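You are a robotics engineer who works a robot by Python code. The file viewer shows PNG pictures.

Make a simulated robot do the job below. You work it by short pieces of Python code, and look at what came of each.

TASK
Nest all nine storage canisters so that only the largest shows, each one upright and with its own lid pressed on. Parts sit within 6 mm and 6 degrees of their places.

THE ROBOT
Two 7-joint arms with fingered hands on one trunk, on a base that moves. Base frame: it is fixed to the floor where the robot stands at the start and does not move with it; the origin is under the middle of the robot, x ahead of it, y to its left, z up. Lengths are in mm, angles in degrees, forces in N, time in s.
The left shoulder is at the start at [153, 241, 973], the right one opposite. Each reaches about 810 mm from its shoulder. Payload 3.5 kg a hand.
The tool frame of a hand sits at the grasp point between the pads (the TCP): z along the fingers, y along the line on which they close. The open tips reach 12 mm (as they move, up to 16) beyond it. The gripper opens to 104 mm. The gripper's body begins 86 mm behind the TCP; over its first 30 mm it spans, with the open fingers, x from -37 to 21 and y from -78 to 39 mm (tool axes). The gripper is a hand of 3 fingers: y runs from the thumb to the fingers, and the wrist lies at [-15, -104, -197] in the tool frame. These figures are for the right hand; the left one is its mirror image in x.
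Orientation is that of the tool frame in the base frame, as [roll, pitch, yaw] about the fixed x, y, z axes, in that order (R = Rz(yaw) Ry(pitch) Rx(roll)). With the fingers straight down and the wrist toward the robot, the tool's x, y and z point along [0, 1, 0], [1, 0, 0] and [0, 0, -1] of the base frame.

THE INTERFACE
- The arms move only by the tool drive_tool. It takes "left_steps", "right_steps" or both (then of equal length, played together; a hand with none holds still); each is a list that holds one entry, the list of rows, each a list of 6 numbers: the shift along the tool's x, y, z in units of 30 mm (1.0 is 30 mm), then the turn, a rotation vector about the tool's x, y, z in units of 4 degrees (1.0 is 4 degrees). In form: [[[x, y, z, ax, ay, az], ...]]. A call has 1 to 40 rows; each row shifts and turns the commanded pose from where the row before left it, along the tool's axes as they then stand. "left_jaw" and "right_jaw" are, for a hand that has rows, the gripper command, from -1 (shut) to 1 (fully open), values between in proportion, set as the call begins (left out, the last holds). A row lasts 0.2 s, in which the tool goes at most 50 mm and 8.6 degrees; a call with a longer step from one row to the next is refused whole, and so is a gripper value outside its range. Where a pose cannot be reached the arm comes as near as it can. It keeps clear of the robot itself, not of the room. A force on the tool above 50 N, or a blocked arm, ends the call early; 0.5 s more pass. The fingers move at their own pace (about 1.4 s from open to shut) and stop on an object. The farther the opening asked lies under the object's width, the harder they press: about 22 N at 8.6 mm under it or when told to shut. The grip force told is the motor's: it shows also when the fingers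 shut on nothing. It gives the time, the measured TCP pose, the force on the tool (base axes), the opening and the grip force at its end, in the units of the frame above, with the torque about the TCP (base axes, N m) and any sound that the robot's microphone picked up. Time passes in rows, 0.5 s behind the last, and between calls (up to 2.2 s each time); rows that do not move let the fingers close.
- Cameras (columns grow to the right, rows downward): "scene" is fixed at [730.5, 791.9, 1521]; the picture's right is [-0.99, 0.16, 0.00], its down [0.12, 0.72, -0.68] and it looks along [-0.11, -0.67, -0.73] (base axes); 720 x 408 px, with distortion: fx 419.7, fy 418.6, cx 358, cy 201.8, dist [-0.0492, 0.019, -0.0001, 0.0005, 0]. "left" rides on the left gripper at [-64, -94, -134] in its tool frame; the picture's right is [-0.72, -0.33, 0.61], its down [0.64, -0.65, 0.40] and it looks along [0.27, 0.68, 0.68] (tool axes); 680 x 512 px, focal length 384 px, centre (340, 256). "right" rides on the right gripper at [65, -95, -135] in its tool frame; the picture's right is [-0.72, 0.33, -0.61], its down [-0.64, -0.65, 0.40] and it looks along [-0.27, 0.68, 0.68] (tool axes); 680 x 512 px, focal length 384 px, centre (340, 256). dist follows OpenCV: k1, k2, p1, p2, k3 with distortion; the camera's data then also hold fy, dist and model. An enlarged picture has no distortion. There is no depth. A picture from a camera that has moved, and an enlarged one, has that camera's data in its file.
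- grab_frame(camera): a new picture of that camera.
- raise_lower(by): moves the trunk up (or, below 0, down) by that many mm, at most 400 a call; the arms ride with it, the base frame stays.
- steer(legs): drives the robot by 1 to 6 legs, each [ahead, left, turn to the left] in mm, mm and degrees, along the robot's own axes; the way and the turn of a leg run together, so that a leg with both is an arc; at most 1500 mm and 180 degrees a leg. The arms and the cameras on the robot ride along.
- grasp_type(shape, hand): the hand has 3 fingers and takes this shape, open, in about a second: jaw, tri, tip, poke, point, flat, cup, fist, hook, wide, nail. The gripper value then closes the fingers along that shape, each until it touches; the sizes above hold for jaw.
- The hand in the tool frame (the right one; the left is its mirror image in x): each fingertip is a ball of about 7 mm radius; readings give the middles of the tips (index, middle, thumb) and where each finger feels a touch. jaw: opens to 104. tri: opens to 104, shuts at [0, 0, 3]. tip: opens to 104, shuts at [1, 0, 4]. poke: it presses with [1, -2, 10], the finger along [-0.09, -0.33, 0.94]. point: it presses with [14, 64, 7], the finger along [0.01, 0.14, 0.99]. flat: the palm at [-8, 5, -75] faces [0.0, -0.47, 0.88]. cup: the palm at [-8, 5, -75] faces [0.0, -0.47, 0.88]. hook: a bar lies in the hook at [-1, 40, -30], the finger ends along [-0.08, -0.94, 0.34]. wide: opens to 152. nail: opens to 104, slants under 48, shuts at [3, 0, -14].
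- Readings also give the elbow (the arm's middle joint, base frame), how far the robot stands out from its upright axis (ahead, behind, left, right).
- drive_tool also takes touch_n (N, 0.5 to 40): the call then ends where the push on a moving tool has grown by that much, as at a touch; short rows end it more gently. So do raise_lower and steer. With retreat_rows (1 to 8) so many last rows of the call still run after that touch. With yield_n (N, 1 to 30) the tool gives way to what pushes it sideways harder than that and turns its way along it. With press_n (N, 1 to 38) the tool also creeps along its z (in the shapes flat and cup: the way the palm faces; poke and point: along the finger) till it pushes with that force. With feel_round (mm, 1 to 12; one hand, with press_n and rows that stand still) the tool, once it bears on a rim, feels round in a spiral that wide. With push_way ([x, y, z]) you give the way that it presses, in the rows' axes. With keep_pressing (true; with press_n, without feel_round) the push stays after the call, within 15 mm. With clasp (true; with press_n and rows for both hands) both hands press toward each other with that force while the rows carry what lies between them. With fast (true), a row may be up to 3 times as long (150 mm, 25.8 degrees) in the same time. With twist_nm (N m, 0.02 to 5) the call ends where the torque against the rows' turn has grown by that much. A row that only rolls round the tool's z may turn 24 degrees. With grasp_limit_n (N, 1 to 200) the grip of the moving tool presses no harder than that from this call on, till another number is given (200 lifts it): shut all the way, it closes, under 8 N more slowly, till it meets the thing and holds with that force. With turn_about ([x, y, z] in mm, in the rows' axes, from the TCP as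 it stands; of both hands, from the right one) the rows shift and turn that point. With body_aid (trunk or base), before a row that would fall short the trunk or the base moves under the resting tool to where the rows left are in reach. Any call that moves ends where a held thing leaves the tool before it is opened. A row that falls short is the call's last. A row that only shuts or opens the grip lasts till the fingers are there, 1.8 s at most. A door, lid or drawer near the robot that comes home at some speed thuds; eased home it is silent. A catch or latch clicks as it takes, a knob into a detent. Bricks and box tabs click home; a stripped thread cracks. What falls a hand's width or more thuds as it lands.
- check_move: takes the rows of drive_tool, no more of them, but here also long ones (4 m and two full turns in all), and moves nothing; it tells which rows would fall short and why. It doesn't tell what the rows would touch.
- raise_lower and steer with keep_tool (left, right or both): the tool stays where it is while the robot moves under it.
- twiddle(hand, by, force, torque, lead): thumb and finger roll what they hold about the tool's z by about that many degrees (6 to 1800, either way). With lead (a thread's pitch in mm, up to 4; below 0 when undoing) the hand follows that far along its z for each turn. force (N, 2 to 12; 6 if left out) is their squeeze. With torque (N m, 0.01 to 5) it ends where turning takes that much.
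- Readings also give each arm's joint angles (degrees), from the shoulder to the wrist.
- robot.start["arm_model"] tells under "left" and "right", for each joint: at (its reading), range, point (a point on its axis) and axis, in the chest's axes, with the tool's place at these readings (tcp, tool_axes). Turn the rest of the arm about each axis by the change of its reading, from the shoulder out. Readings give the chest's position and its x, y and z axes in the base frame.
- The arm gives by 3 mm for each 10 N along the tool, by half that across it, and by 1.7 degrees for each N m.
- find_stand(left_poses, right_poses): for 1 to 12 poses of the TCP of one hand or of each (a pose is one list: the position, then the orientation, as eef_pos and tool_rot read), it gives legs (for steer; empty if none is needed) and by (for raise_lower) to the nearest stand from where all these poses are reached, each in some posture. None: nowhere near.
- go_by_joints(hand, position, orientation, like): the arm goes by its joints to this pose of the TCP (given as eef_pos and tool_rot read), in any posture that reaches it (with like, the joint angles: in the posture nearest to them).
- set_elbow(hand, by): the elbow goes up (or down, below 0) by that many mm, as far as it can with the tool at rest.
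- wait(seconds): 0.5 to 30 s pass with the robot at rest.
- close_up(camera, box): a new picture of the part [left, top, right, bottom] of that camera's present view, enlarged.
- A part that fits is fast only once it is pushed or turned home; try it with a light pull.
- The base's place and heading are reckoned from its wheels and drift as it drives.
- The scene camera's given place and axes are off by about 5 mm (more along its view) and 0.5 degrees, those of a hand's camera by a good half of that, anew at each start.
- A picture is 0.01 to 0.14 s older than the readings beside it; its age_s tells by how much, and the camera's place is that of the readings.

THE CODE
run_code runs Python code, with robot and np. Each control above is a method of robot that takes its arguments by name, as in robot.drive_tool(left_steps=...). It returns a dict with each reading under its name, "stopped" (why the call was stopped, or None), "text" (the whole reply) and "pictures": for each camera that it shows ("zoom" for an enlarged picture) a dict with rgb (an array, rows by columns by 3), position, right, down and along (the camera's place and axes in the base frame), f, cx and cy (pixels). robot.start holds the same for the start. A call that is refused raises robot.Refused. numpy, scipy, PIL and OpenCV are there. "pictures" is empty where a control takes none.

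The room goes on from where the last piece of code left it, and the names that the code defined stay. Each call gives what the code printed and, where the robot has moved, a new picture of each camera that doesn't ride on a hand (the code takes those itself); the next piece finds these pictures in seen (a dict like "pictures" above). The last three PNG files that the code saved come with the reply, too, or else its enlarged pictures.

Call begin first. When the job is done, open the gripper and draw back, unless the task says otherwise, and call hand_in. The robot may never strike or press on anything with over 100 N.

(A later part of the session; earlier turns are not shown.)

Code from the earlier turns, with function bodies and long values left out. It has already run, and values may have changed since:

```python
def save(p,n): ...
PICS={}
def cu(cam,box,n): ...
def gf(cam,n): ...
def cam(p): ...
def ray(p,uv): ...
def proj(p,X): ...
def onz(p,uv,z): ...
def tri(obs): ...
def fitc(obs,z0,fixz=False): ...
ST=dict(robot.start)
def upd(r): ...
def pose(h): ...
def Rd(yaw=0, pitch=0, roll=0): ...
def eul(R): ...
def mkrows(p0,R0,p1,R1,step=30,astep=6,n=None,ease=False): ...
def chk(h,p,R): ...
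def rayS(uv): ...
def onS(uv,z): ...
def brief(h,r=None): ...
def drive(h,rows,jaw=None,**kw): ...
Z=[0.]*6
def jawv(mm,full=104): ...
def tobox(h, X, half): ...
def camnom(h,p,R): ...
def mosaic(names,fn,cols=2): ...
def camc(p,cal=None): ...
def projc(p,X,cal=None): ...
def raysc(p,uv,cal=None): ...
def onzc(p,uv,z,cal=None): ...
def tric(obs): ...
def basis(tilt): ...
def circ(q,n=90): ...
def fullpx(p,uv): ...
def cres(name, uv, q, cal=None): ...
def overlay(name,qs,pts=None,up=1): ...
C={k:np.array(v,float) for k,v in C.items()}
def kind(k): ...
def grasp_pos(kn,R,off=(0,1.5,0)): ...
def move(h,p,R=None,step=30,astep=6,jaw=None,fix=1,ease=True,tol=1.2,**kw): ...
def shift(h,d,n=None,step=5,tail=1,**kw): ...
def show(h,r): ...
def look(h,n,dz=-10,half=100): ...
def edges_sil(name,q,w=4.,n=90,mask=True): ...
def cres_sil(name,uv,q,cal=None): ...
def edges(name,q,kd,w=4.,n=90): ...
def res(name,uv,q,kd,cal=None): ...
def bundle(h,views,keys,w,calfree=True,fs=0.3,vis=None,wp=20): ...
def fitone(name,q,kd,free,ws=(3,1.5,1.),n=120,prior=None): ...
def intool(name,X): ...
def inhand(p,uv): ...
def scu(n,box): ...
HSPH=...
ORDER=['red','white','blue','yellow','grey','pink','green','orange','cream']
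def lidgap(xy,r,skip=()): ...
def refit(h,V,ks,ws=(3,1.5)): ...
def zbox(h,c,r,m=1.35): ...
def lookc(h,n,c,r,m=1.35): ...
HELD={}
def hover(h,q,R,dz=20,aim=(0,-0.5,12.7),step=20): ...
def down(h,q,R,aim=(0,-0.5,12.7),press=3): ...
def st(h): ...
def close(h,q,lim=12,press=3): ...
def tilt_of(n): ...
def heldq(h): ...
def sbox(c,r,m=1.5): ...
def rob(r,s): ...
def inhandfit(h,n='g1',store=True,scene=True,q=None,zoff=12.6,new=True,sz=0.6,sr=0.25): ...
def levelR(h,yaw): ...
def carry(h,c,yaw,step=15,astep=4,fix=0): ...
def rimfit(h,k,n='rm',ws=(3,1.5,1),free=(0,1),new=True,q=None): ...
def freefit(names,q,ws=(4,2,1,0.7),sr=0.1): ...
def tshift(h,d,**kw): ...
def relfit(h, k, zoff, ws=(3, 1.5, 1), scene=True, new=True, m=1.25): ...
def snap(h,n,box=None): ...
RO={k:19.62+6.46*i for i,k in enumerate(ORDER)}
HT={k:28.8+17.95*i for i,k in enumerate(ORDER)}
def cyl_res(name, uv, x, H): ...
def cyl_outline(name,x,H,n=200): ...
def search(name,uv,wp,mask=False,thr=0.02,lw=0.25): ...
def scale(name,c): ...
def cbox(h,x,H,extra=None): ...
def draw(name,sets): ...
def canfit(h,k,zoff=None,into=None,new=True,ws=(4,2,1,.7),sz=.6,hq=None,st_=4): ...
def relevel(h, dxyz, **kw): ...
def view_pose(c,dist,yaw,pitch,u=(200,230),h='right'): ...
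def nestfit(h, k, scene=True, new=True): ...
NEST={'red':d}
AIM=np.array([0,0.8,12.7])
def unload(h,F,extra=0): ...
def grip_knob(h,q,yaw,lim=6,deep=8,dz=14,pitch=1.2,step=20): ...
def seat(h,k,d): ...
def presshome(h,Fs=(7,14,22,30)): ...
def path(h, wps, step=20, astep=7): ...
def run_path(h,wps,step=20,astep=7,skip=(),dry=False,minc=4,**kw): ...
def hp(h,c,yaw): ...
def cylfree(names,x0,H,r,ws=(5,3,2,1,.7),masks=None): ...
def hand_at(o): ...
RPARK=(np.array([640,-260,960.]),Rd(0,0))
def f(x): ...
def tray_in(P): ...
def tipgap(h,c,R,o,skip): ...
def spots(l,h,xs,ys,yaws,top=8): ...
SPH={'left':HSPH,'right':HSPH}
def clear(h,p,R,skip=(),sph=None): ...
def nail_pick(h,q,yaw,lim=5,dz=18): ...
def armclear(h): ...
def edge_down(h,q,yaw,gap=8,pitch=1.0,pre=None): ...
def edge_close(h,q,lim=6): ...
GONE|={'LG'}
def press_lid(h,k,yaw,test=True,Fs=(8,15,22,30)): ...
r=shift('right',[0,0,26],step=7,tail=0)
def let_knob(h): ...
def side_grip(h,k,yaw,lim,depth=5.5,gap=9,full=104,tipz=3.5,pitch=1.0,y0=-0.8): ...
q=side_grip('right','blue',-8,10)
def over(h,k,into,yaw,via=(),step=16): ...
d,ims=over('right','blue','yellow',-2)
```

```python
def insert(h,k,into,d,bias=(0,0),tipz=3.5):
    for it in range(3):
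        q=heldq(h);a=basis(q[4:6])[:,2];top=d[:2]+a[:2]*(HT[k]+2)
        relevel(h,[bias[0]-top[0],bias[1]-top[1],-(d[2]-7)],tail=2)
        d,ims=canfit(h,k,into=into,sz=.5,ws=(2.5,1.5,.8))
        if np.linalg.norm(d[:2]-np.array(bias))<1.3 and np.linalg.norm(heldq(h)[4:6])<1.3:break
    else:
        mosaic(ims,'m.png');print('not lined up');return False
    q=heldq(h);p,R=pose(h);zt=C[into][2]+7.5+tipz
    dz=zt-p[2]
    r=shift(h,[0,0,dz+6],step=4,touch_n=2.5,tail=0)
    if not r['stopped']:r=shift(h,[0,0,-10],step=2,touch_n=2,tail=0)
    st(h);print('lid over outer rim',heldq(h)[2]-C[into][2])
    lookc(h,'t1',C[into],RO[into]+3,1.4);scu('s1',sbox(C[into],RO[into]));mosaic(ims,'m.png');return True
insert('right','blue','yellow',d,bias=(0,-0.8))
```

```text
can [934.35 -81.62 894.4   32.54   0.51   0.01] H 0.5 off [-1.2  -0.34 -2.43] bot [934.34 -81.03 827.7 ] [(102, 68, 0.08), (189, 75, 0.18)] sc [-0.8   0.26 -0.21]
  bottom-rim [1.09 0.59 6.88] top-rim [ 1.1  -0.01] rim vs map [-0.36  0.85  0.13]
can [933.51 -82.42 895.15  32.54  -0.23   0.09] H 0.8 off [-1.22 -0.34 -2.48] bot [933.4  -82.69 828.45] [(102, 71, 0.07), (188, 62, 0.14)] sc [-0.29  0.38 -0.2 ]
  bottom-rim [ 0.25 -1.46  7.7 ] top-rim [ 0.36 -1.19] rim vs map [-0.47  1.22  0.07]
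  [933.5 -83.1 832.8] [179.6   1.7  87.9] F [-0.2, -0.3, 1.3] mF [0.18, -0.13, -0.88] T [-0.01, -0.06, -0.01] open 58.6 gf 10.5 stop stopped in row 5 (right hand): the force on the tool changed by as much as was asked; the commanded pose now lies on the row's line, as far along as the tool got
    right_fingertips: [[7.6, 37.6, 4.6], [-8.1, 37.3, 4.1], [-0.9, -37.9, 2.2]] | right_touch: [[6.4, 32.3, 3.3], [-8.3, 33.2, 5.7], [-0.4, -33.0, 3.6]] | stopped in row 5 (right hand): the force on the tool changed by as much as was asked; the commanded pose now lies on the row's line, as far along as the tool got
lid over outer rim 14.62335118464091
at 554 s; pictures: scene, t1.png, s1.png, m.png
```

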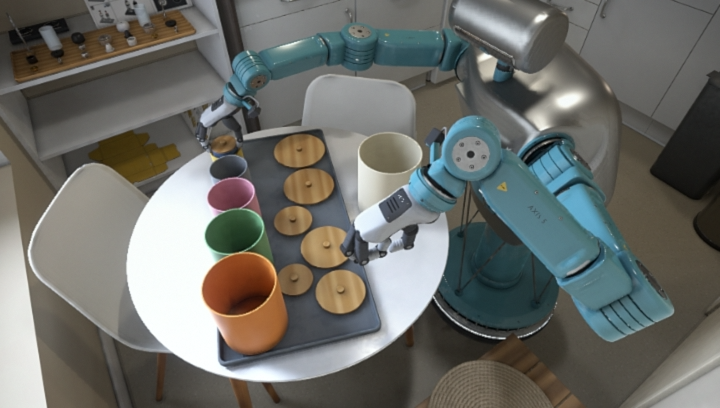

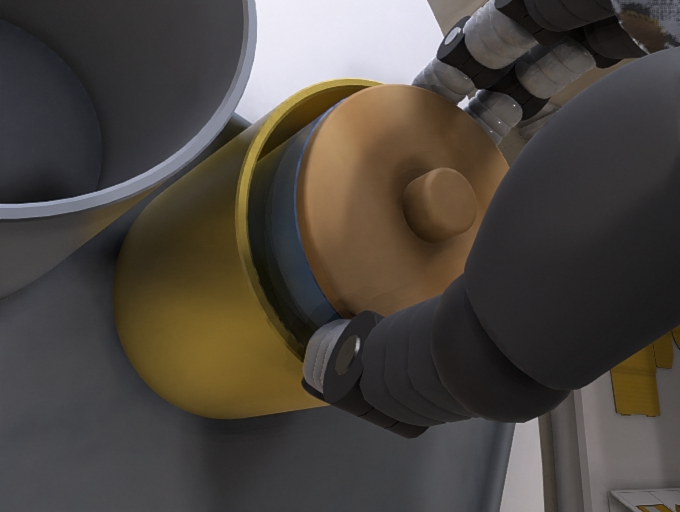

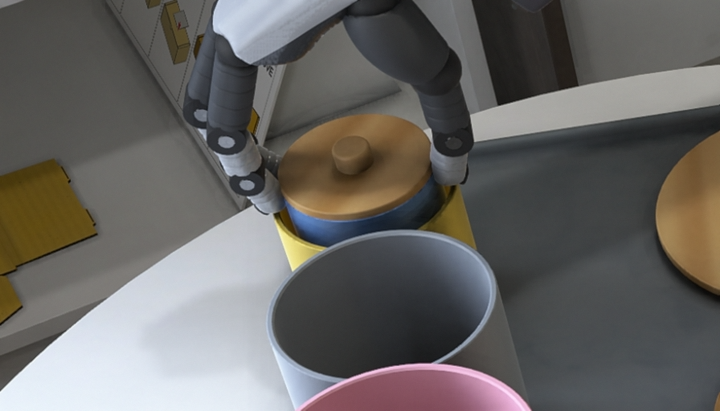

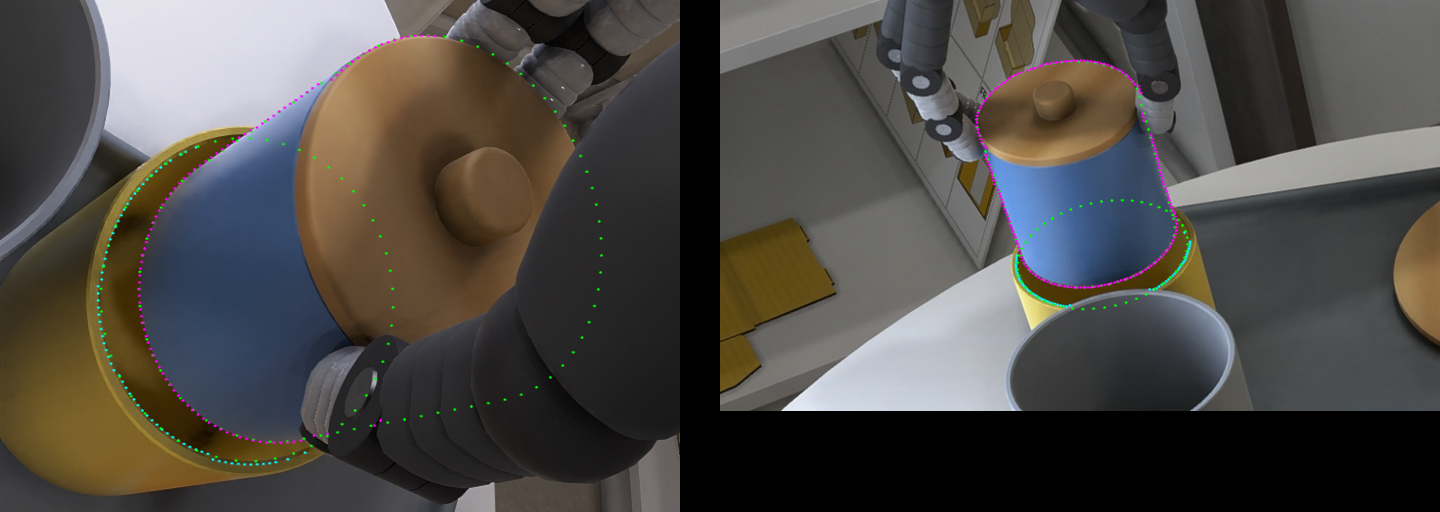

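```python
def release_in(h,k,into,ease=2.5,full=104,vyaw=-10,vp=-12,dist=270,u=(200,260)):
    shift(h,[0,0,2],n=1,tail=0)
    if ease:r=drive(h,[Z]*5,-1,grasp_limit_n=ease);st(h)
    r=drive(h,[Z]*6,jawv(2*RO[k]+8,full));st(h);HELD.pop(h,None)
    r=shift(h,[0,0,30],step=8,tail=0)
    if r['stopped'] or 'heard' in r['text']:st(h)
    if r['stopped']:r=shift(h,[0,0,30],step=8,tail=0)
    p,R,dw=view_pose(C[into],dist,vyaw,vp,u=u,h=h)
    run_path(h,[(pose(h)[0]+[-5,0,30],pose(h)[1]),(p,R)]);drive(h,[Z]*2)
    d,ims=nestfit(h,into);mosaic(ims,'m.png');NEST[k]=d
release_in('right','blue','yellow')
```

```text
[934.2 -81.7 833. ] [179.7   1.6  87.8] F [0.6, -0.5, 0.0] mF [0.01, 0.0, -1.15] T [0.0, -0.01, 0.02] open 60.4 gf 2.4 stop None
    right_fingertips: [[9.0, 37.2, 3.9], [-8.3, 36.6, 4.6], [0.0, -39.2, 3.5]] | right_touch: [[8.0, 31.0, 3.8], [-7.1, 32.0, 3.9], [-0.2, -32.8, 2.4]]
  [933.4 -81.5 833.5] [179.7   1.6  87.8] F [0.1, -0.6, -0.3] mF [-0.28, -0.11, -0.35] T [-0.04, 0.0, 0.01] open 73.0 gf 0.0 stop None
    right_fingertips: [[9.1, 43.2, 4.6], [-8.2, 44.0, 4.4], [-0.1, -44.3, 3.0]]
rows 9 {} right hand would fall short: row 7, 8 (row 7: the arm is stretched; short by 7.0 mm and 2.0 degrees; no clear posture reaches the last pose from here; it does with the base 100.0 mm ahead and 0.0 to the left; it does with the tool turned by [8.0, -12.0, -2.0] 
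Traceback (most recent call last):
  File "code87", line 11, in <module>
    release_in('right','blue','yellow')
    ~~~~~~~~~~^^^^^^^^^^^^^^^^^^^^^^^^^
  File "code87", line 9, in release_in
    run_path(h,[(pose(h)[0]+[-5,0,30],pose(h)[1]),(p,R)]);drive(h,[Z]*2)
    ~~~~~~~~^^^^^^^^^^^^^^^^^^^^^^^^^^^^^^^^^^^^^^^^^^^^^
  File "code59", line 24, in run_path
    if not ok:raise RuntimeError('path not clear')
              ^^^^^^^^^^^^^^^^^^^^^^^^^^^^^^^^^^^^
RuntimeError: path not clear
at 559 s; pictures: scene
```

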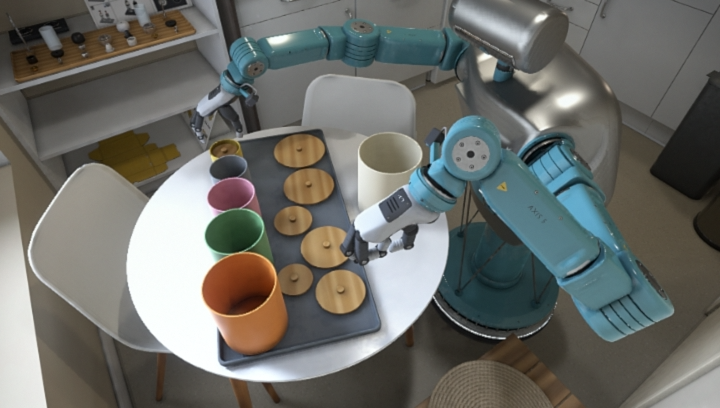

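```python
def inspect(h,into,opts=((-10,-8),(0,-5),(0,0),(10,0),(-20,0),(0,8)),dist=260,u=(200,260)):
    k=ORDER[ORDER.index(into)-1]
    for vy,vp in opts:
        p,R,dw=view_pose(C[into],dist,vy if h=='right' else -vy,vp,u=u,h=h)
        W=[(pose(h)[0]+[-8,0,15],pose(h)[1]),(p,R)]
        if run_path(h,W,dry=True,minc=8):break
    else:print('no view');return
    run_path(h,W);drive(h,[Z]*2)
    d,ims=nestfit(h,into);mosaic(ims,'m.png');NEST[k]=d
def release_in(h,k,into,ease=2.5,full=104,gap=8):
    shift(h,[0,0,2],n=1,tail=0)
    if ease:r=drive(h,[Z]*5,-1,grasp_limit_n=ease);st(h)
    r=drive(h,[Z]*6,jawv(2*RO[k]+gap,full));st(h);HELD.pop(h,None)
    r=shift(h,[0,0,30],step=8,tail=0)
    if r['stopped'] or 'heard' in r['text']:st(h)
    if r['stopped']:r=shift(h,[0,0,30],step=8,tail=0)
inspect('right','yellow')
```

```text
rows 8 {} every row is in reach
inner-outer [  2.43  -1.18 -12.38] rim [935.02 -82.88 820.33] vs map [ 1.41 -0.42 -0.36] [(154, 160), (78, 138)] sc [-0.91  0.16 -0.31]
at 562 s; pictures: scene, na.png, ns.png, m.png
```

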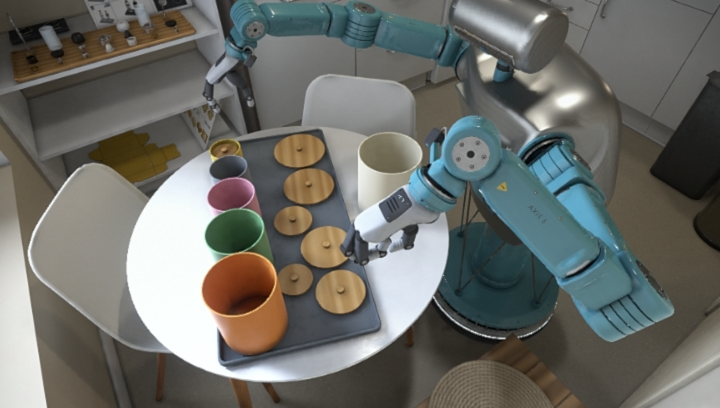

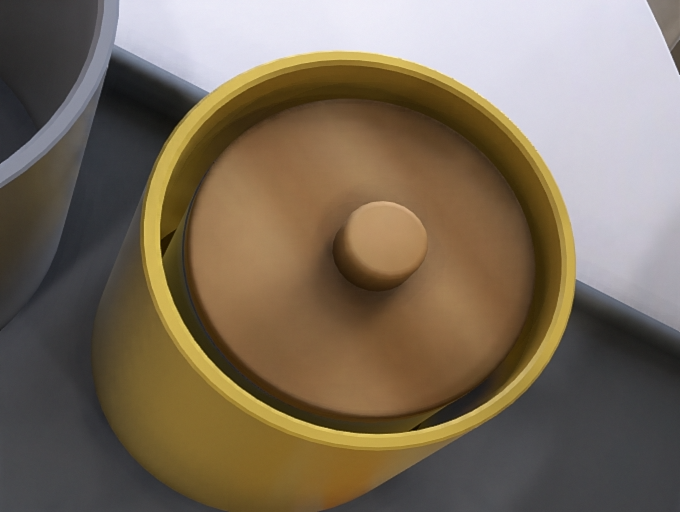

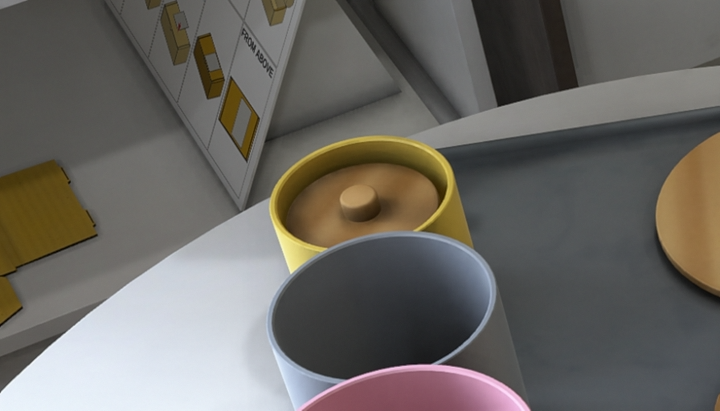

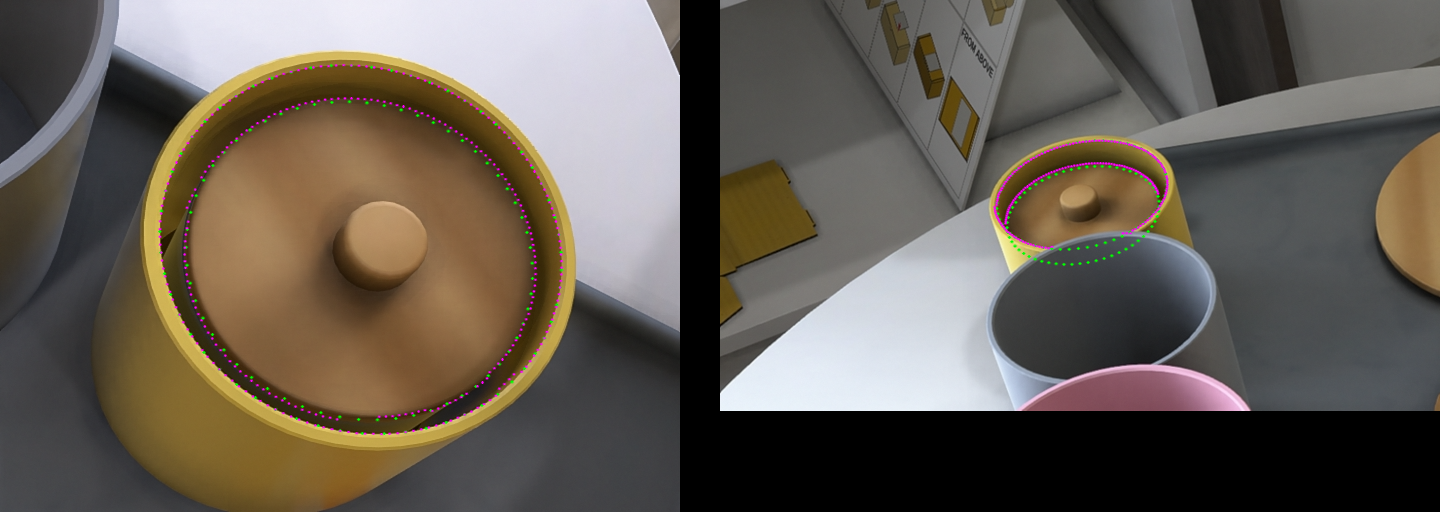

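```python
run_path('right',[RPARK],step=30)
upd(robot.grasp_type(shape='tri',hand='left'));drive('left',[Z]*9,jawv(21));st('left');SPH['left']=HSPH
for y in(-70,-62,-55,-48):print(y,clear('left',C['LE'][:3]-Rd(y,1.2)@AIM,Rd(y,1.2)))
R=Rd(-58,1.2)
run_path('left',[(np.array([720,310,900.]),Rd(-40,1)),(np.array([765,290,820.]),R),(C['LE'][:3]+[-3,0,45],R)],step=25)
q=grip_knob('left',C['LE'],-58,step=10)
unload('left',8,6);drive('left',[Z]*2);st('left')
ims=inhandfit('left',sr=.1);mosaic(ims,'m.png')
```

```text
[ 641.8  441.3 1002.6] [179.9  -0.1  99.8] F [0.5, 0.4, 0.3] mF [0.02, 0.03, 0.02] T [-0.02, -0.02, 0.0] open 20.7 gf 0.0 stop None
    left_fingertips: [[-8.1, 18.1, 4.0], [9.3, 18.0, 3.6], [-0.2, -17.7, 2.5]]
-70 {'green': 11.9, 'orange': -0.2}
-62 {'green': 8.2, 'orange': 6.1}
-55 {'green': 5.8, 'orange': 11.8}
-48 {'green': 4.2, 'orange': 13.7}
rows 16 {'green': 8.8, 'orange': 12.3} every row is in reach
seen [787.09 292.43 744.6   39.  ] 71 0.052 shift [-0.26 -0.19]
  second look [-0.17 -0.12 -4.96] 0.061
  [784.5 295.1 756.6] [178.8   0.   31.7] F [0.6, 0.9, 3.2] mF [0.08, 0.26, 1.11] T [0.06, 0.07, 0.02] open 21.2 gf 0.0 stop None
    left_fingertips: [[-8.1, 18.1, 4.0], [9.3, 18.0, 3.6], [0.2, -19.0, 2.4]] | left_touch: [-, -, [-4.1, -22.1, 12.1]]
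  [784.5 295.1 757. ] [178.9   0.   31.7] F [-0.4, 0.3, 1.7] mF [0.26, 0.02, 0.85] T [0.01, 0.0, -0.01] open 12.3 gf 6.3 stop None
    left_fingertips: [[-9.5, 11.6, 2.4], [7.8, 11.8, 2.9], [0.6, -10.5, 1.2]] | left_touch: [[-5.5, 8.0, 4.3], [4.7, 7.7, 3.5], [-0.6, -5.8, 3.3]]
  [784.7 295.  756.7] [178.8  -0.1  31.9] F [-1.6, 1.9, 8.9] mF [-0.87, 1.2, 6.85] T [0.09, 0.1, -0.02] open 12.3 gf 5.6 stop None
    left_fingertips: [[-9.5, 11.6, 2.4], [7.8, 11.8, 2.9], [0.6, -10.5, 1.2]] | left_touch: [[-5.9, 8.7, 4.6], [5.4, 8.4, 4.0], [-1.4, -10.1, 7.9]]
  [786.5 293.5 762.2] [178.8   0.   31.7] F [-0.5, -0.7, -0.6] mF [-0.58, -0.02, -0.45] T [0.04, -0.03, 0.01] open 11.7 gf 6.4 stop None
    left_fingertips: [[-8.3, 12.5, 3.5], [7.8, 11.8, 2.9], [-1.2, -11.0, 1.7]] | left_touch: [[-5.0, 8.2, 5.1], [5.2, 7.9, 4.1], [0.4, -4.0, 4.5]]
held [786.32 292.5  750.62  39.04   2.44  -0.54] [108, 17] 0.011 off [-0.66  0.63 12.2 ] sc [-0.09 -0.   -0.01]
at 585 s; pictures: scene, g1.png, g1s.png, m.png
```

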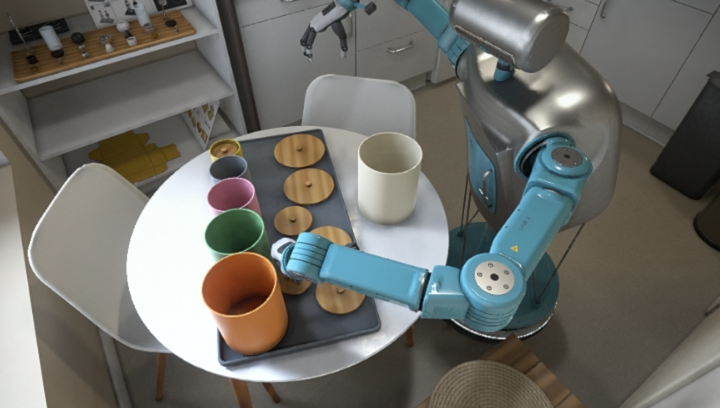

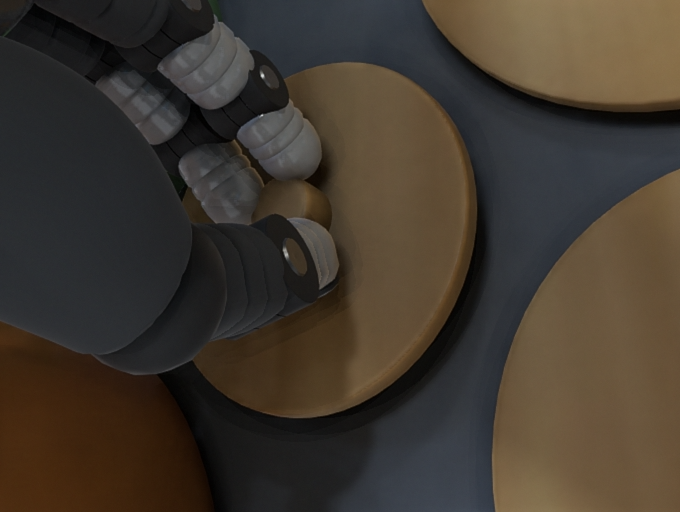

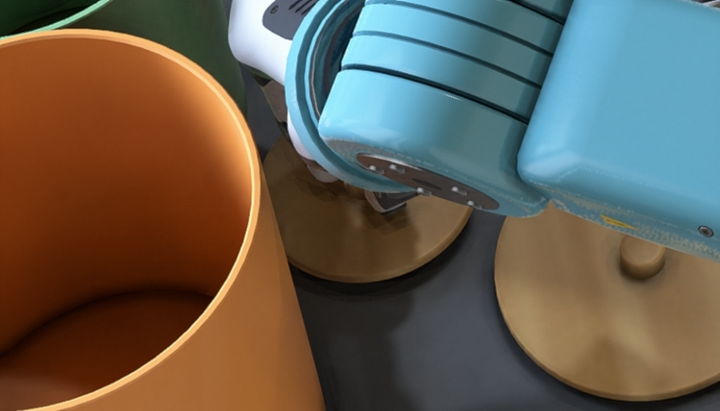

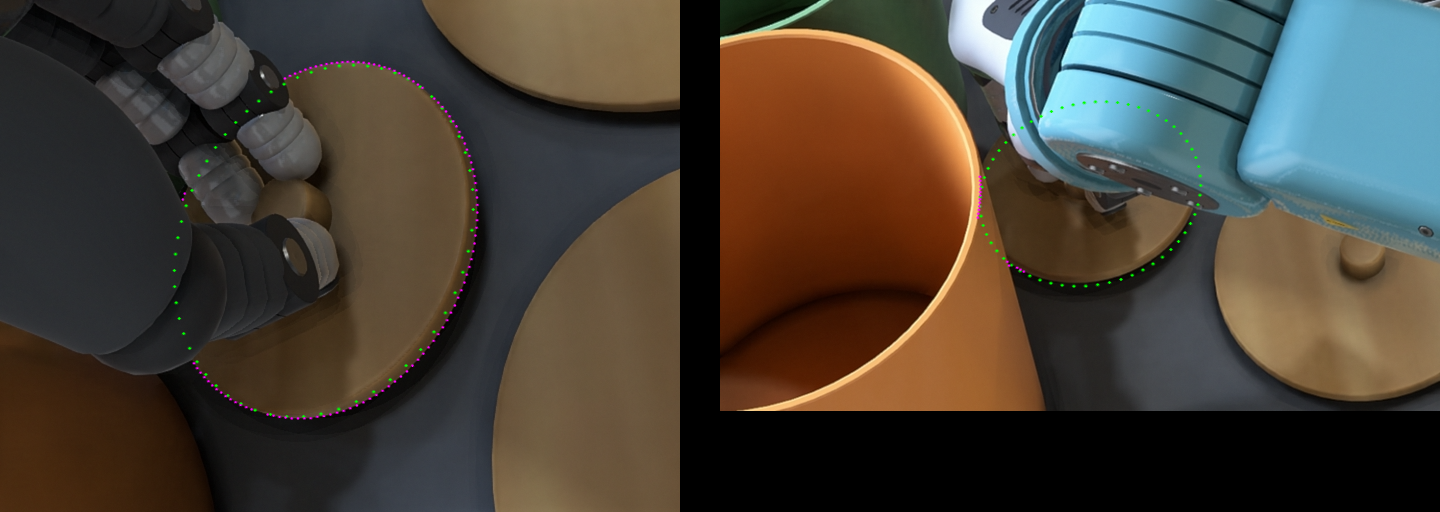

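```python
HELD['left']['n']=np.array([0,0.02,-1.])
W=[hp('left',c,y) for c,y in[((778,291,770),-58),((755,250,772),-56),((765,170,772),-52),((790,70,772),-50)]]
run_path('left',W,step=22,astep=7);armclear('left')
upd(robot.set_elbow(hand='left',by=50));st('left');armclear('left')
W=[hp('left',c,y) for c,y in[((808,10,772),-50),((837,-57,770),-48),((837,-57,753),-48)]]
run_path('left',W,step=18,astep=7);st('left');armclear('left')
r=shift('left',[0,0,-12],step=2,touch_n=2,tail=0);st('left');armclear('left')
r=drive('left',[Z]*6,jawv(26));st('left');HELD.pop('left',None)
r=shift('left',[0,0,30],step=6,tail=1)
if r['stopped']:r=shift('left',[0,0,30],step=6,tail=1)
lookc('left','t1',[837,-57,744.6],39,1.4);q,uv,e=fitone('t1',[837,-57,744.6,RO['yellow']],'lid',[0,1],ws=(6,2,1));print(q,e);C['LE']=q
LPARK=(np.array([640,440,1000.]),Rd(10))
run_path('left',[(np.array([800,-20,890.]),Rd(-45)),(np.array([740,200,940.]),Rd(-30)),LPARK],step=30)
```

```text
rows 15 {'green': 7.1, 'orange': 9.4} every row is in reach
  forearm axis to cream 138.0 elbow [554.9 384.2 997.8]
  [788.9  72.9 784.3] [178.6  -0.2  40.1] F [-0.9, 0.3, -0.2] mF [-0.58, -0.02, -0.45] T [-0.02, 0.01, 0.04] open 11.5 gf 6.1 stop None
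    left_fingertips: [[-7.8, 12.2, 3.9], [8.7, 12.2, 3.9], [-0.6, -10.3, 1.8]] | left_touch: [[-5.3, 8.1, 5.4], [5.8, 7.6, 4.9], [0.2, -5.1, 4.3]]
  forearm axis to cream 142.0 elbow [ 552.8  372.3 1047.3]
rows 12 {'yellow': 13.8, 'grey': 22.6} every row is in reach
  [836.6 -54.2 763.9] [178.9  -0.1  42.1] F [0.4, -0.1, 0.2] mF [-0.58, -0.02, -0.45] T [0.01, 0.01, 0.01] open 11.5 gf 5.9 stop None
    left_fingertips: [[-7.8, 12.2, 3.9], [8.7, 12.2, 3.9], [-0.6, -10.3, 1.8]] | left_touch: [[-5.9, 8.8, 4.5], [6.4, 8.1, 5.1], [0.9, -4.5, 4.4]]
  forearm axis to cream 69.0 elbow [555.7 203.2 977. ]
  [835.9 -54.2 758.7] [179.2   0.2  42.2] F [0.8, 0.7, -0.2] mF [-0.58, -0.02, -0.45] T [-0.02, 0.0, -0.02] open 10.6 gf 5.6 stop stopped in row 6 (left hand): the force on the tool changed by as much as was asked; the commanded pose now lies on the row's line, as far along as the tool got
    left_fingertips: [[-8.1, 10.3, 2.7], [8.5, 11.3, 3.4], [-0.4, -11.2, 3.0]] | left_touch: [[-4.9, 7.8, 3.6], [6.6, 7.7, 4.9], [1.1, -6.1, 3.6]] | stopped in row 6 (left hand): the force on the tool changed by as much as was asked; the commanded pose now lies on the row's line, as far along as the tool got
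  forearm axis to cream 63.0 elbow [551.1 200.2 971.8]
  [835.8 -54.2 758.3] [179.2   0.1  42.1] F [0.2, -0.4, 0.5] mF [0.17, 0.19, 0.62] T [0.01, -0.01, 0.06] open 28.6 gf 0.1 stop None
    left_fingertips: [[-9.2, 20.4, 3.8], [7.9, 20.2, 3.2], [-0.1, -20.8, 3.1]]
[837.39 -56.98 744.6   39.  ] 0.11253279935980277
rows 24 {'yellow': 14.7} every row is in reach
at 603 s; pictures: scene, t1.png
```

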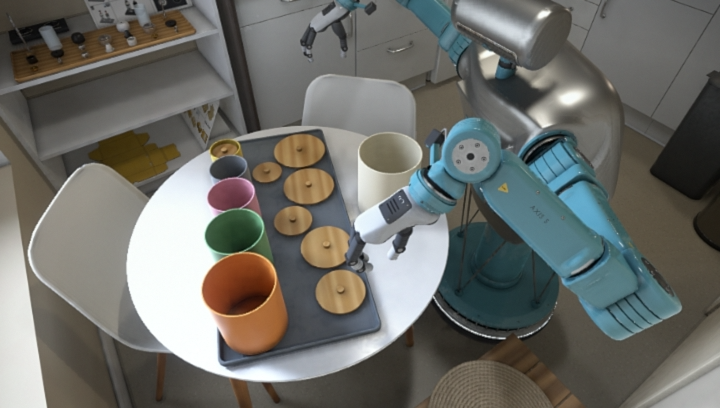

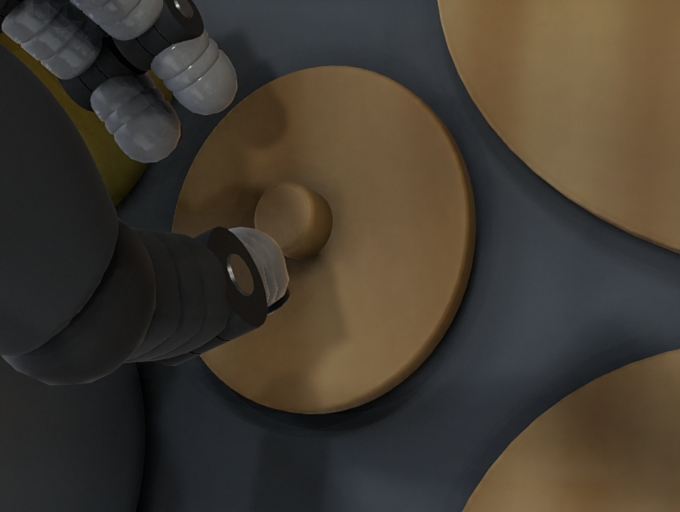

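```python
drive('right',[Z]*6,jawv(2*RO['yellow']+8));print(ST['right_fingertips']);SPH['right']=hand_at(86)
for y in(-70,-65,-60,-55):R=Rd(y,1);print(y,tipgap('right',C['LE'],R,86,['LE']),clear('right',C['LE'][:3]+[0,0,3],R))
R=Rd(-62,1)
run_path('right',[(np.array([790,-110,900.]),Rd(-35,1)),(C['LE'][:3]+[-5,0,120],R),(C['LE'][:3]+[0,0,40],R)],step=25)
q=edge_down('right',C['LE'],-62)
ims=edge_close('right',q);mosaic(ims,'m.png')
```

```text
[[8.6, 50.4, 4.4], [-8.3, 50.3, 3.6], [-0.2, -51.0, 3.1]]
-70 19.3 {'yellow': 23.3, 'grey': 16.2, 'pink': 2.4}
-65 15.8 {'yellow': 19.2, 'grey': 21.2, 'pink': 5.3}
-60 12.7 {'yellow': 14.8, 'pink': 9.8}
-55 9.9 {'yellow': 10.7, 'pink': 15.8}
rows 19 {'yellow': 16.6} every row is in reach
seen [838.3  -56.98 744.6   39.  ] 57 0.045 shift [0.91 0.01]
  second look [  0.2    1.17 -10.96] 0.03
  [837.3 -56.1 750. ] [179.   -0.1  28.1] F [0.8, 0.3, -0.6] mF [0.07, -0.12, -0.06] T [0.01, -0.02, 0.0] open 86.2 gf 0.1 stop None
    right_fingertips: [[8.6, 50.4, 4.4], [-8.3, 50.3, 3.6], [-0.2, -51.0, 3.1]]
  [837.5 -56.3 746.7] [179.1   0.   28.3] F [0.9, 0.3, 1.9] mF [-0.09, -0.11, 1.65] T [0.02, 0.01, 0.0] open 86.2 gf 0.0 stop None
    right_fingertips: [[8.6, 50.4, 4.4], [-8.7, 50.5, 4.1], [-0.2, -51.0, 3.1]] | right_touch: [-, [-12.5, 50.9, 11.9], [2.1, -54.4, 10.8]]
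  [838.2 -56.6 747.7] [179.    0.   28.3] F [-0.6, 0.1, 2.1] mF [-0.24, 0.29, 1.37] T [0.05, 0.04, 0.03] open 74.4 gf 6.2 stop None
    right_fingertips: [[8.8, 42.5, 4.3], [-8.4, 42.7, 4.5], [0.0, -46.4, 3.6]] | right_touch: [[7.5, 37.1, 4.2], [-7.0, 36.7, 4.3], [0.8, -42.7, 5.1]]
  [837.2 -57.1 756.1] [179.    0.   28.3] F [-0.4, 0.2, -0.3] mF [-0.02, -0.19, -0.31] T [0.0, 0.01, 0.0] open 73.5 gf 6.1 stop None
    right_fingertips: [[8.8, 42.5, 4.3], [-8.4, 42.7, 4.5], [0.0, -46.4, 3.6]] | right_touch: [[8.4, 37.5, 4.1], [-7.7, 36.8, 3.6], [-0.2, -39.6, 2.4]]
held [836.2  -54.26 752.43  39.01   0.25   0.56] [86, 125] 0.012 off [ 0.42 -1.88  3.24] sc [ 0.33 -0.33  0.47]
at 620 s; pictures: scene, g1.png, g1s.png, m.png
```

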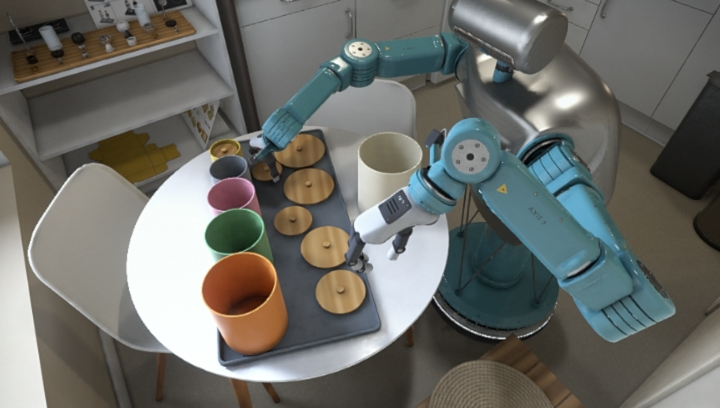

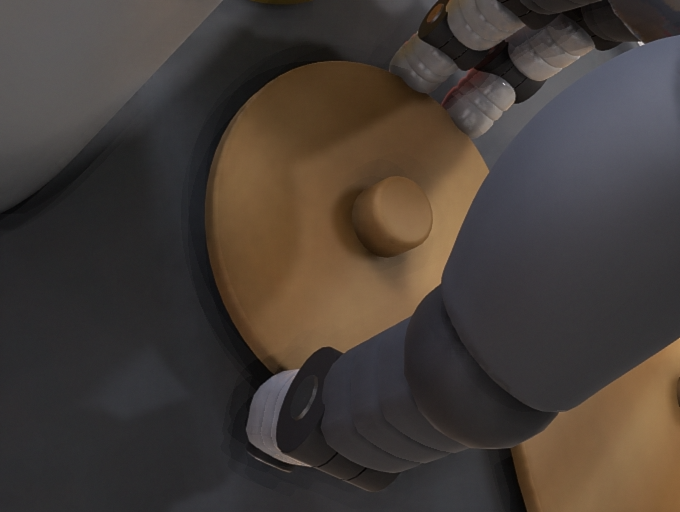

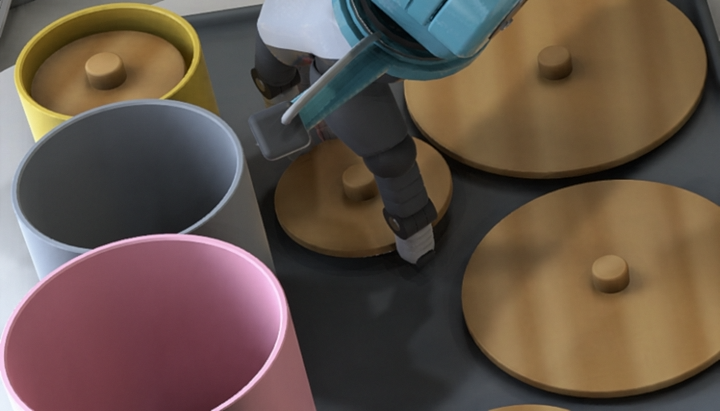

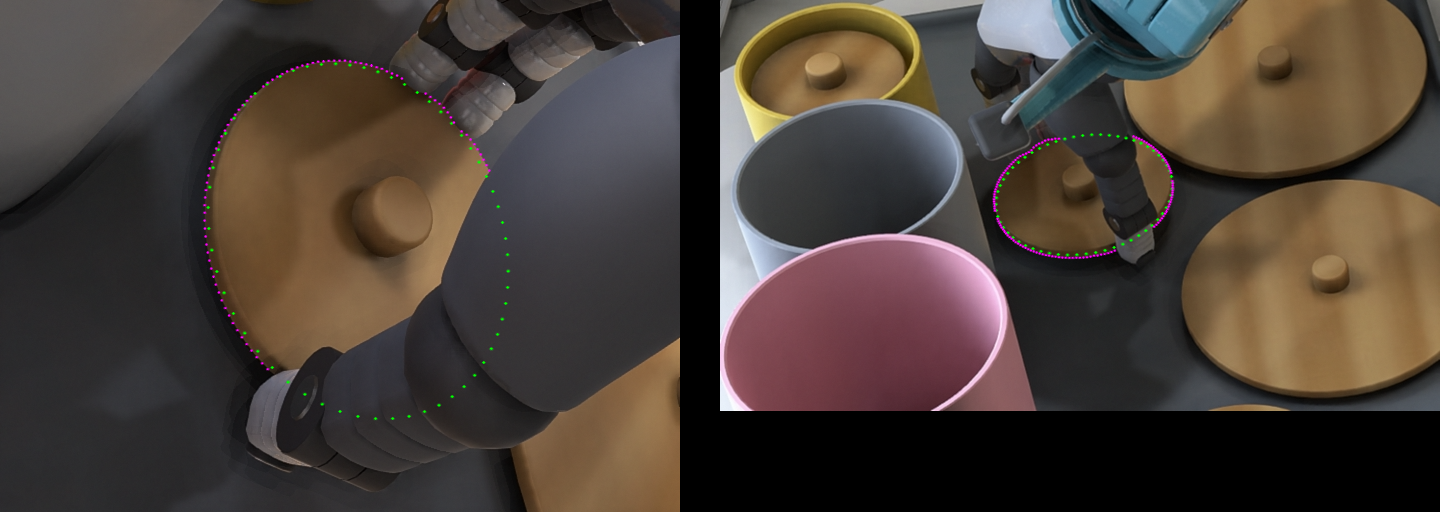

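```python
GONE|={'LE'};SPH['right']=hand_at(75)
W=[hp('right',c,y) for c,y in[((830,-62,815),-58),((835,-95,855),-28),((*C['yellow'][:2],855),0),((*C['yellow'][:2],842),0)]]
run_path('right',W,step=18,astep=6,skip=['yellow']);drive('right',[Z]);st('right')
d,ims=relfit('right','yellow',3.4);mosaic(ims,'m.png')
if np.linalg.norm(d[:2])<3.5:seat('right','yellow',d);mosaic(ims,'m.png')
```

```text
rows 18 {'pink': 13.9} every row is in reach
  [936.9 -83.4 845.7] [178.4  -0.2  89.8] F [-0.6, -0.2, 0.1] mF [-0.04, -0.09, -0.34] T [0.01, 0.02, 0.01] open 72.3 gf 6.3 stop None
    right_fingertips: [[8.8, 42.5, 4.3], [-8.4, 42.7, 4.5], [0.0, -46.4, 3.6]] | right_touch: [[7.3, 37.1, 3.7], [-6.5, 37.3, 3.9], [-0.4, -40.2, 3.2]]
lid-rim [ 0.27 -0.97 21.41] tilt [ 0.06 -0.04] rim vs map [ 0.2   0.88 -0.  ] off [ 0.41 -1.7   3.44] [(90, 42), (131, 62)] sc [-1.1 -0.1 -0.2]
  [935.7 -82.2 827.1] [178.5  -0.2  89.7] F [-0.3, -1.1, 0.6] mF [-0.04, -0.09, -0.34] T [0.03, 0.04, 0.04] open 72.1 gf 6.7 stop stopped in row 7 (right hand): the force on the tool changed by as much as was asked; the commanded pose now lies on the row's line, as far along as the tool got
    right_fingertips: [[8.8, 42.5, 4.3], [-8.4, 42.7, 4.5], [0.0, -46.4, 3.6]] | right_touch: [[6.6, 37.0, 3.4], [-6.8, 36.9, 3.9], [0.8, -41.7, 3.5]] | stopped in row 7 (right hand): the force on the tool changed by as much as was asked; the commanded pose now lies on the row's line, as far along as the tool got
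  [935.2 -82.6 826.7] [178.4  -0.3  89.7] F [0.6, -0.6, 3.5] mF [0.25, 0.12, 2.13] T [-0.02, 0.04, 0.01] open 72.0 gf 6.0 stop None
    right_fingertips: [[8.8, 42.5, 4.3], [-8.4, 42.7, 4.5], [0.0, -46.4, 3.6]] | right_touch: [[7.1, 36.6, 4.4], [-7.1, 36.8, 4.0], [0.5, -40.3, 2.9]]
lid above rim [-1.43  0.71  2.53]
at 628 s; pictures: scene, t1.png, s1.png, m.png
```

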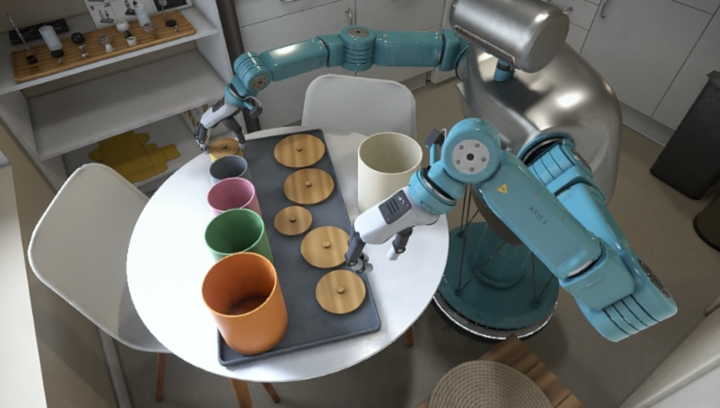

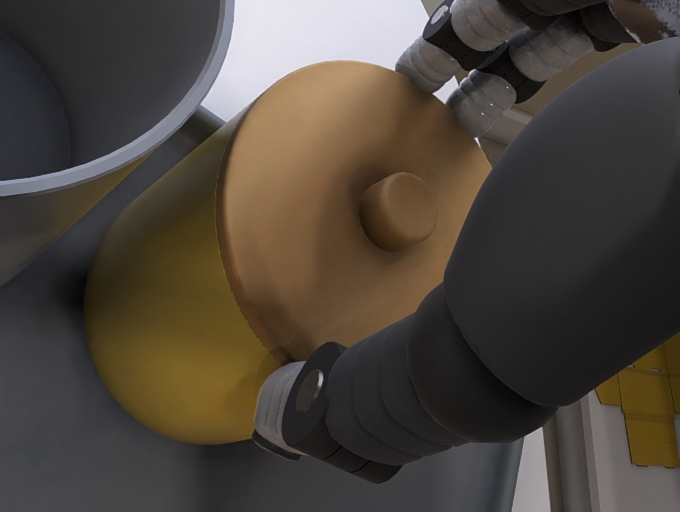

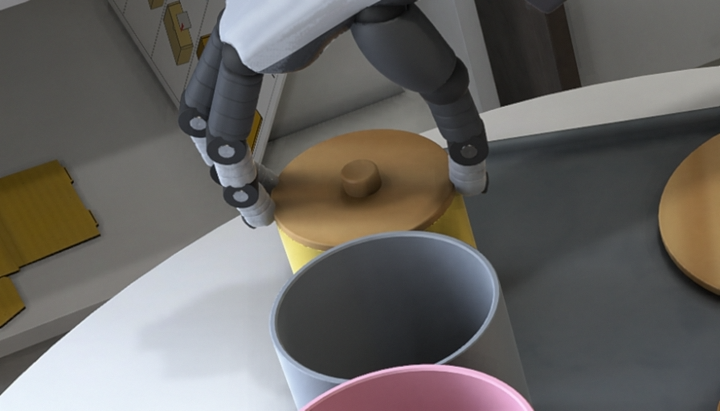

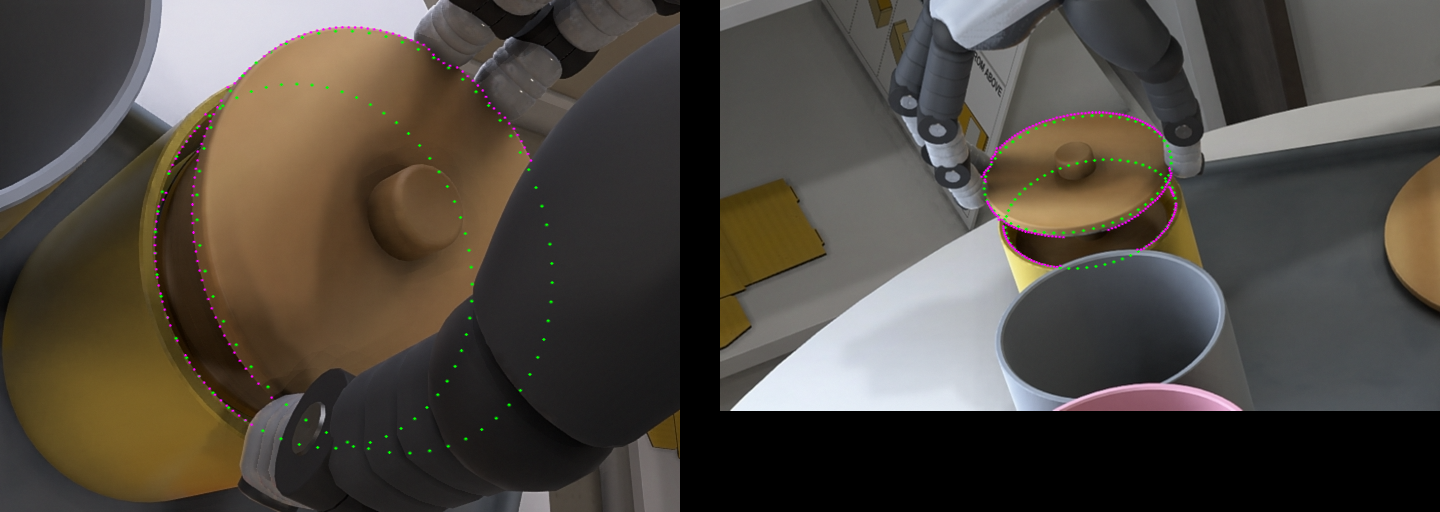

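```python
def press_lid(h,k,yaw,test=True,Fs=(8,15,22),pull=0.9,full=104):
    q=np.array([*C[k][:2],C[k][2]+2.1,RO[k]])
    drive(h,[Z]*7,jawv(22,full));SPH[h]=HSPH
    R=Rd(yaw,1.2);q,i0=hover(h,q,R,dz=12,aim=AIM,step=8)
    p0,R0=PICS['h0']['tool'];d=q[:3]-R0@AIM-p0
    shift(h,[d[0],d[1],d[2]+8],step=4,tail=0);shift(h,[0,0,-7],step=2,tail=0,touch_n=3)
    r=drive(h,[Z]*6,press_n=1.5);st(h)
    r=drive(h,[Z]*9,-1,grasp_limit_n=6,press_n=1);st(h)
    F,ok=presshome(h,Fs);print('pressed',F,ok)
    C[k][:2]=q[:2]
    unload(h,F*0.85)
    if test:
        for i in range(8):
            r=shift(h,[0,0,1.3],n=1,tail=5);print('   pull',ST[h+'_eef_pos'][2],ST.get(h+'_mean force'),ST[h+'_opening'],r['stopped'],'heard' in r['text'])
            if ST[h+'_mean force'][2]<-pull or r['stopped']:break
    return ok
def let_edge(h,k,full=104,gap=9):
    shift(h,[0,0,1.],n=1,tail=0)
    r=drive(h,[Z]*6,jawv(2*RO[k]+gap,full));st(h);HELD.pop(h,None)
    r=shift(h,[0,0,26],step=7,tail=0)
    if r['stopped'] or 'heard' in r['text']:st(h)
    if r['stopped']:shift(h,[0,0,26],step=7,tail=0)
let_edge('right','yellow')
press_lid('right','yellow',0)
lookc('right','t1',C['yellow'],42,1.4);scu('s1',sbox(C['yellow'],36))
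```

```text
[937.6 -82.2 825.3] [178.4  -0.3  89.7] F [0.4, -0.3, -1.0] mF [-0.04, 0.27, 0.17] T [-0.01, 0.0, 0.03] open 85.9 gf 0.0 stop None
    right_fingertips: [[8.7, 49.9, 4.1], [-8.8, 50.0, 3.0], [0.1, -52.1, 2.8]]
seen [935.34 -81.89 822.79  39.  ] 69 0.188 shift [0.31 0.99]
  [932.8 -83.  836.9] [179.    0.2  90.2] F [0.0, -0.3, 3.2] mF [0.14, 0.13, 1.25] T [-0.03, 0.07, -0.02] open 21.3 gf 0.1 stop None
    right_fingertips: [[7.0, 17.8, 4.6], [-8.7, 18.1, 4.0], [0.2, -17.6, 2.6]] | right_touch: [-, -, [2.6, -22.5, 12.5]]
  [932.8 -80.5 837.1] [179.    0.2  90.2] F [1.1, 0.5, 0.6] mF [0.1, -0.11, 1.24] T [0.0, 0.0, 0.02] open 8.1 gf 4.8 stop None
    right_fingertips: [[9.7, 10.8, 3.4], [-9.7, 11.9, 3.6], [-0.5, -12.6, 3.8]] | right_touch: [[4.4, 7.9, 3.7], [-4.4, 7.2, 5.0], [-0.4, -5.8, 3.2]]
  [932.4 -80.2 836.6] [178.9   0.   90.3] F [-0.8, -0.3, 7.4] mF [-0.09, -0.49, 7.01] T [0.04, 0.05, -0.02] open 8.4 gf 6.2 stop None
    right_fingertips: [[9.7, 10.8, 3.4], [-9.7, 11.9, 3.6], [0.0, -10.6, 3.1]] | right_touch: [[4.9, 7.8, 3.9], [-5.2, 7.5, 4.7], [2.3, -9.7, 7.7]]
  [932.9 -81.3 837.9] [178.9   0.   90.2] F [-1.7, -0.3, 15.8] mF [-1.04, -0.64, 13.7] T [0.03, 0.2, 0.01] open 8.5 gf 6.0 stop None
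    right_fingertips: [[9.7, 10.8, 3.4], [-9.7, 11.9, 3.6], [0.0, -10.6, 3.1]] | right_touch: [[5.0, 8.4, 3.1], [-4.8, 7.9, 4.9], [2.2, -11.4, 10.5]] | heard: snap
pressed 15 True
   pull 836.8 [-0.91, 0.18, 1.71] 8.2 None False
   pull 836.9 [-0.19, -0.07, 0.08] 8.2 None False
   pull 837.5 [-0.1, -0.08, -1.61] 8.2 None False
at 650 s; pictures: scene, h0.png, t1.png, s1.png
```

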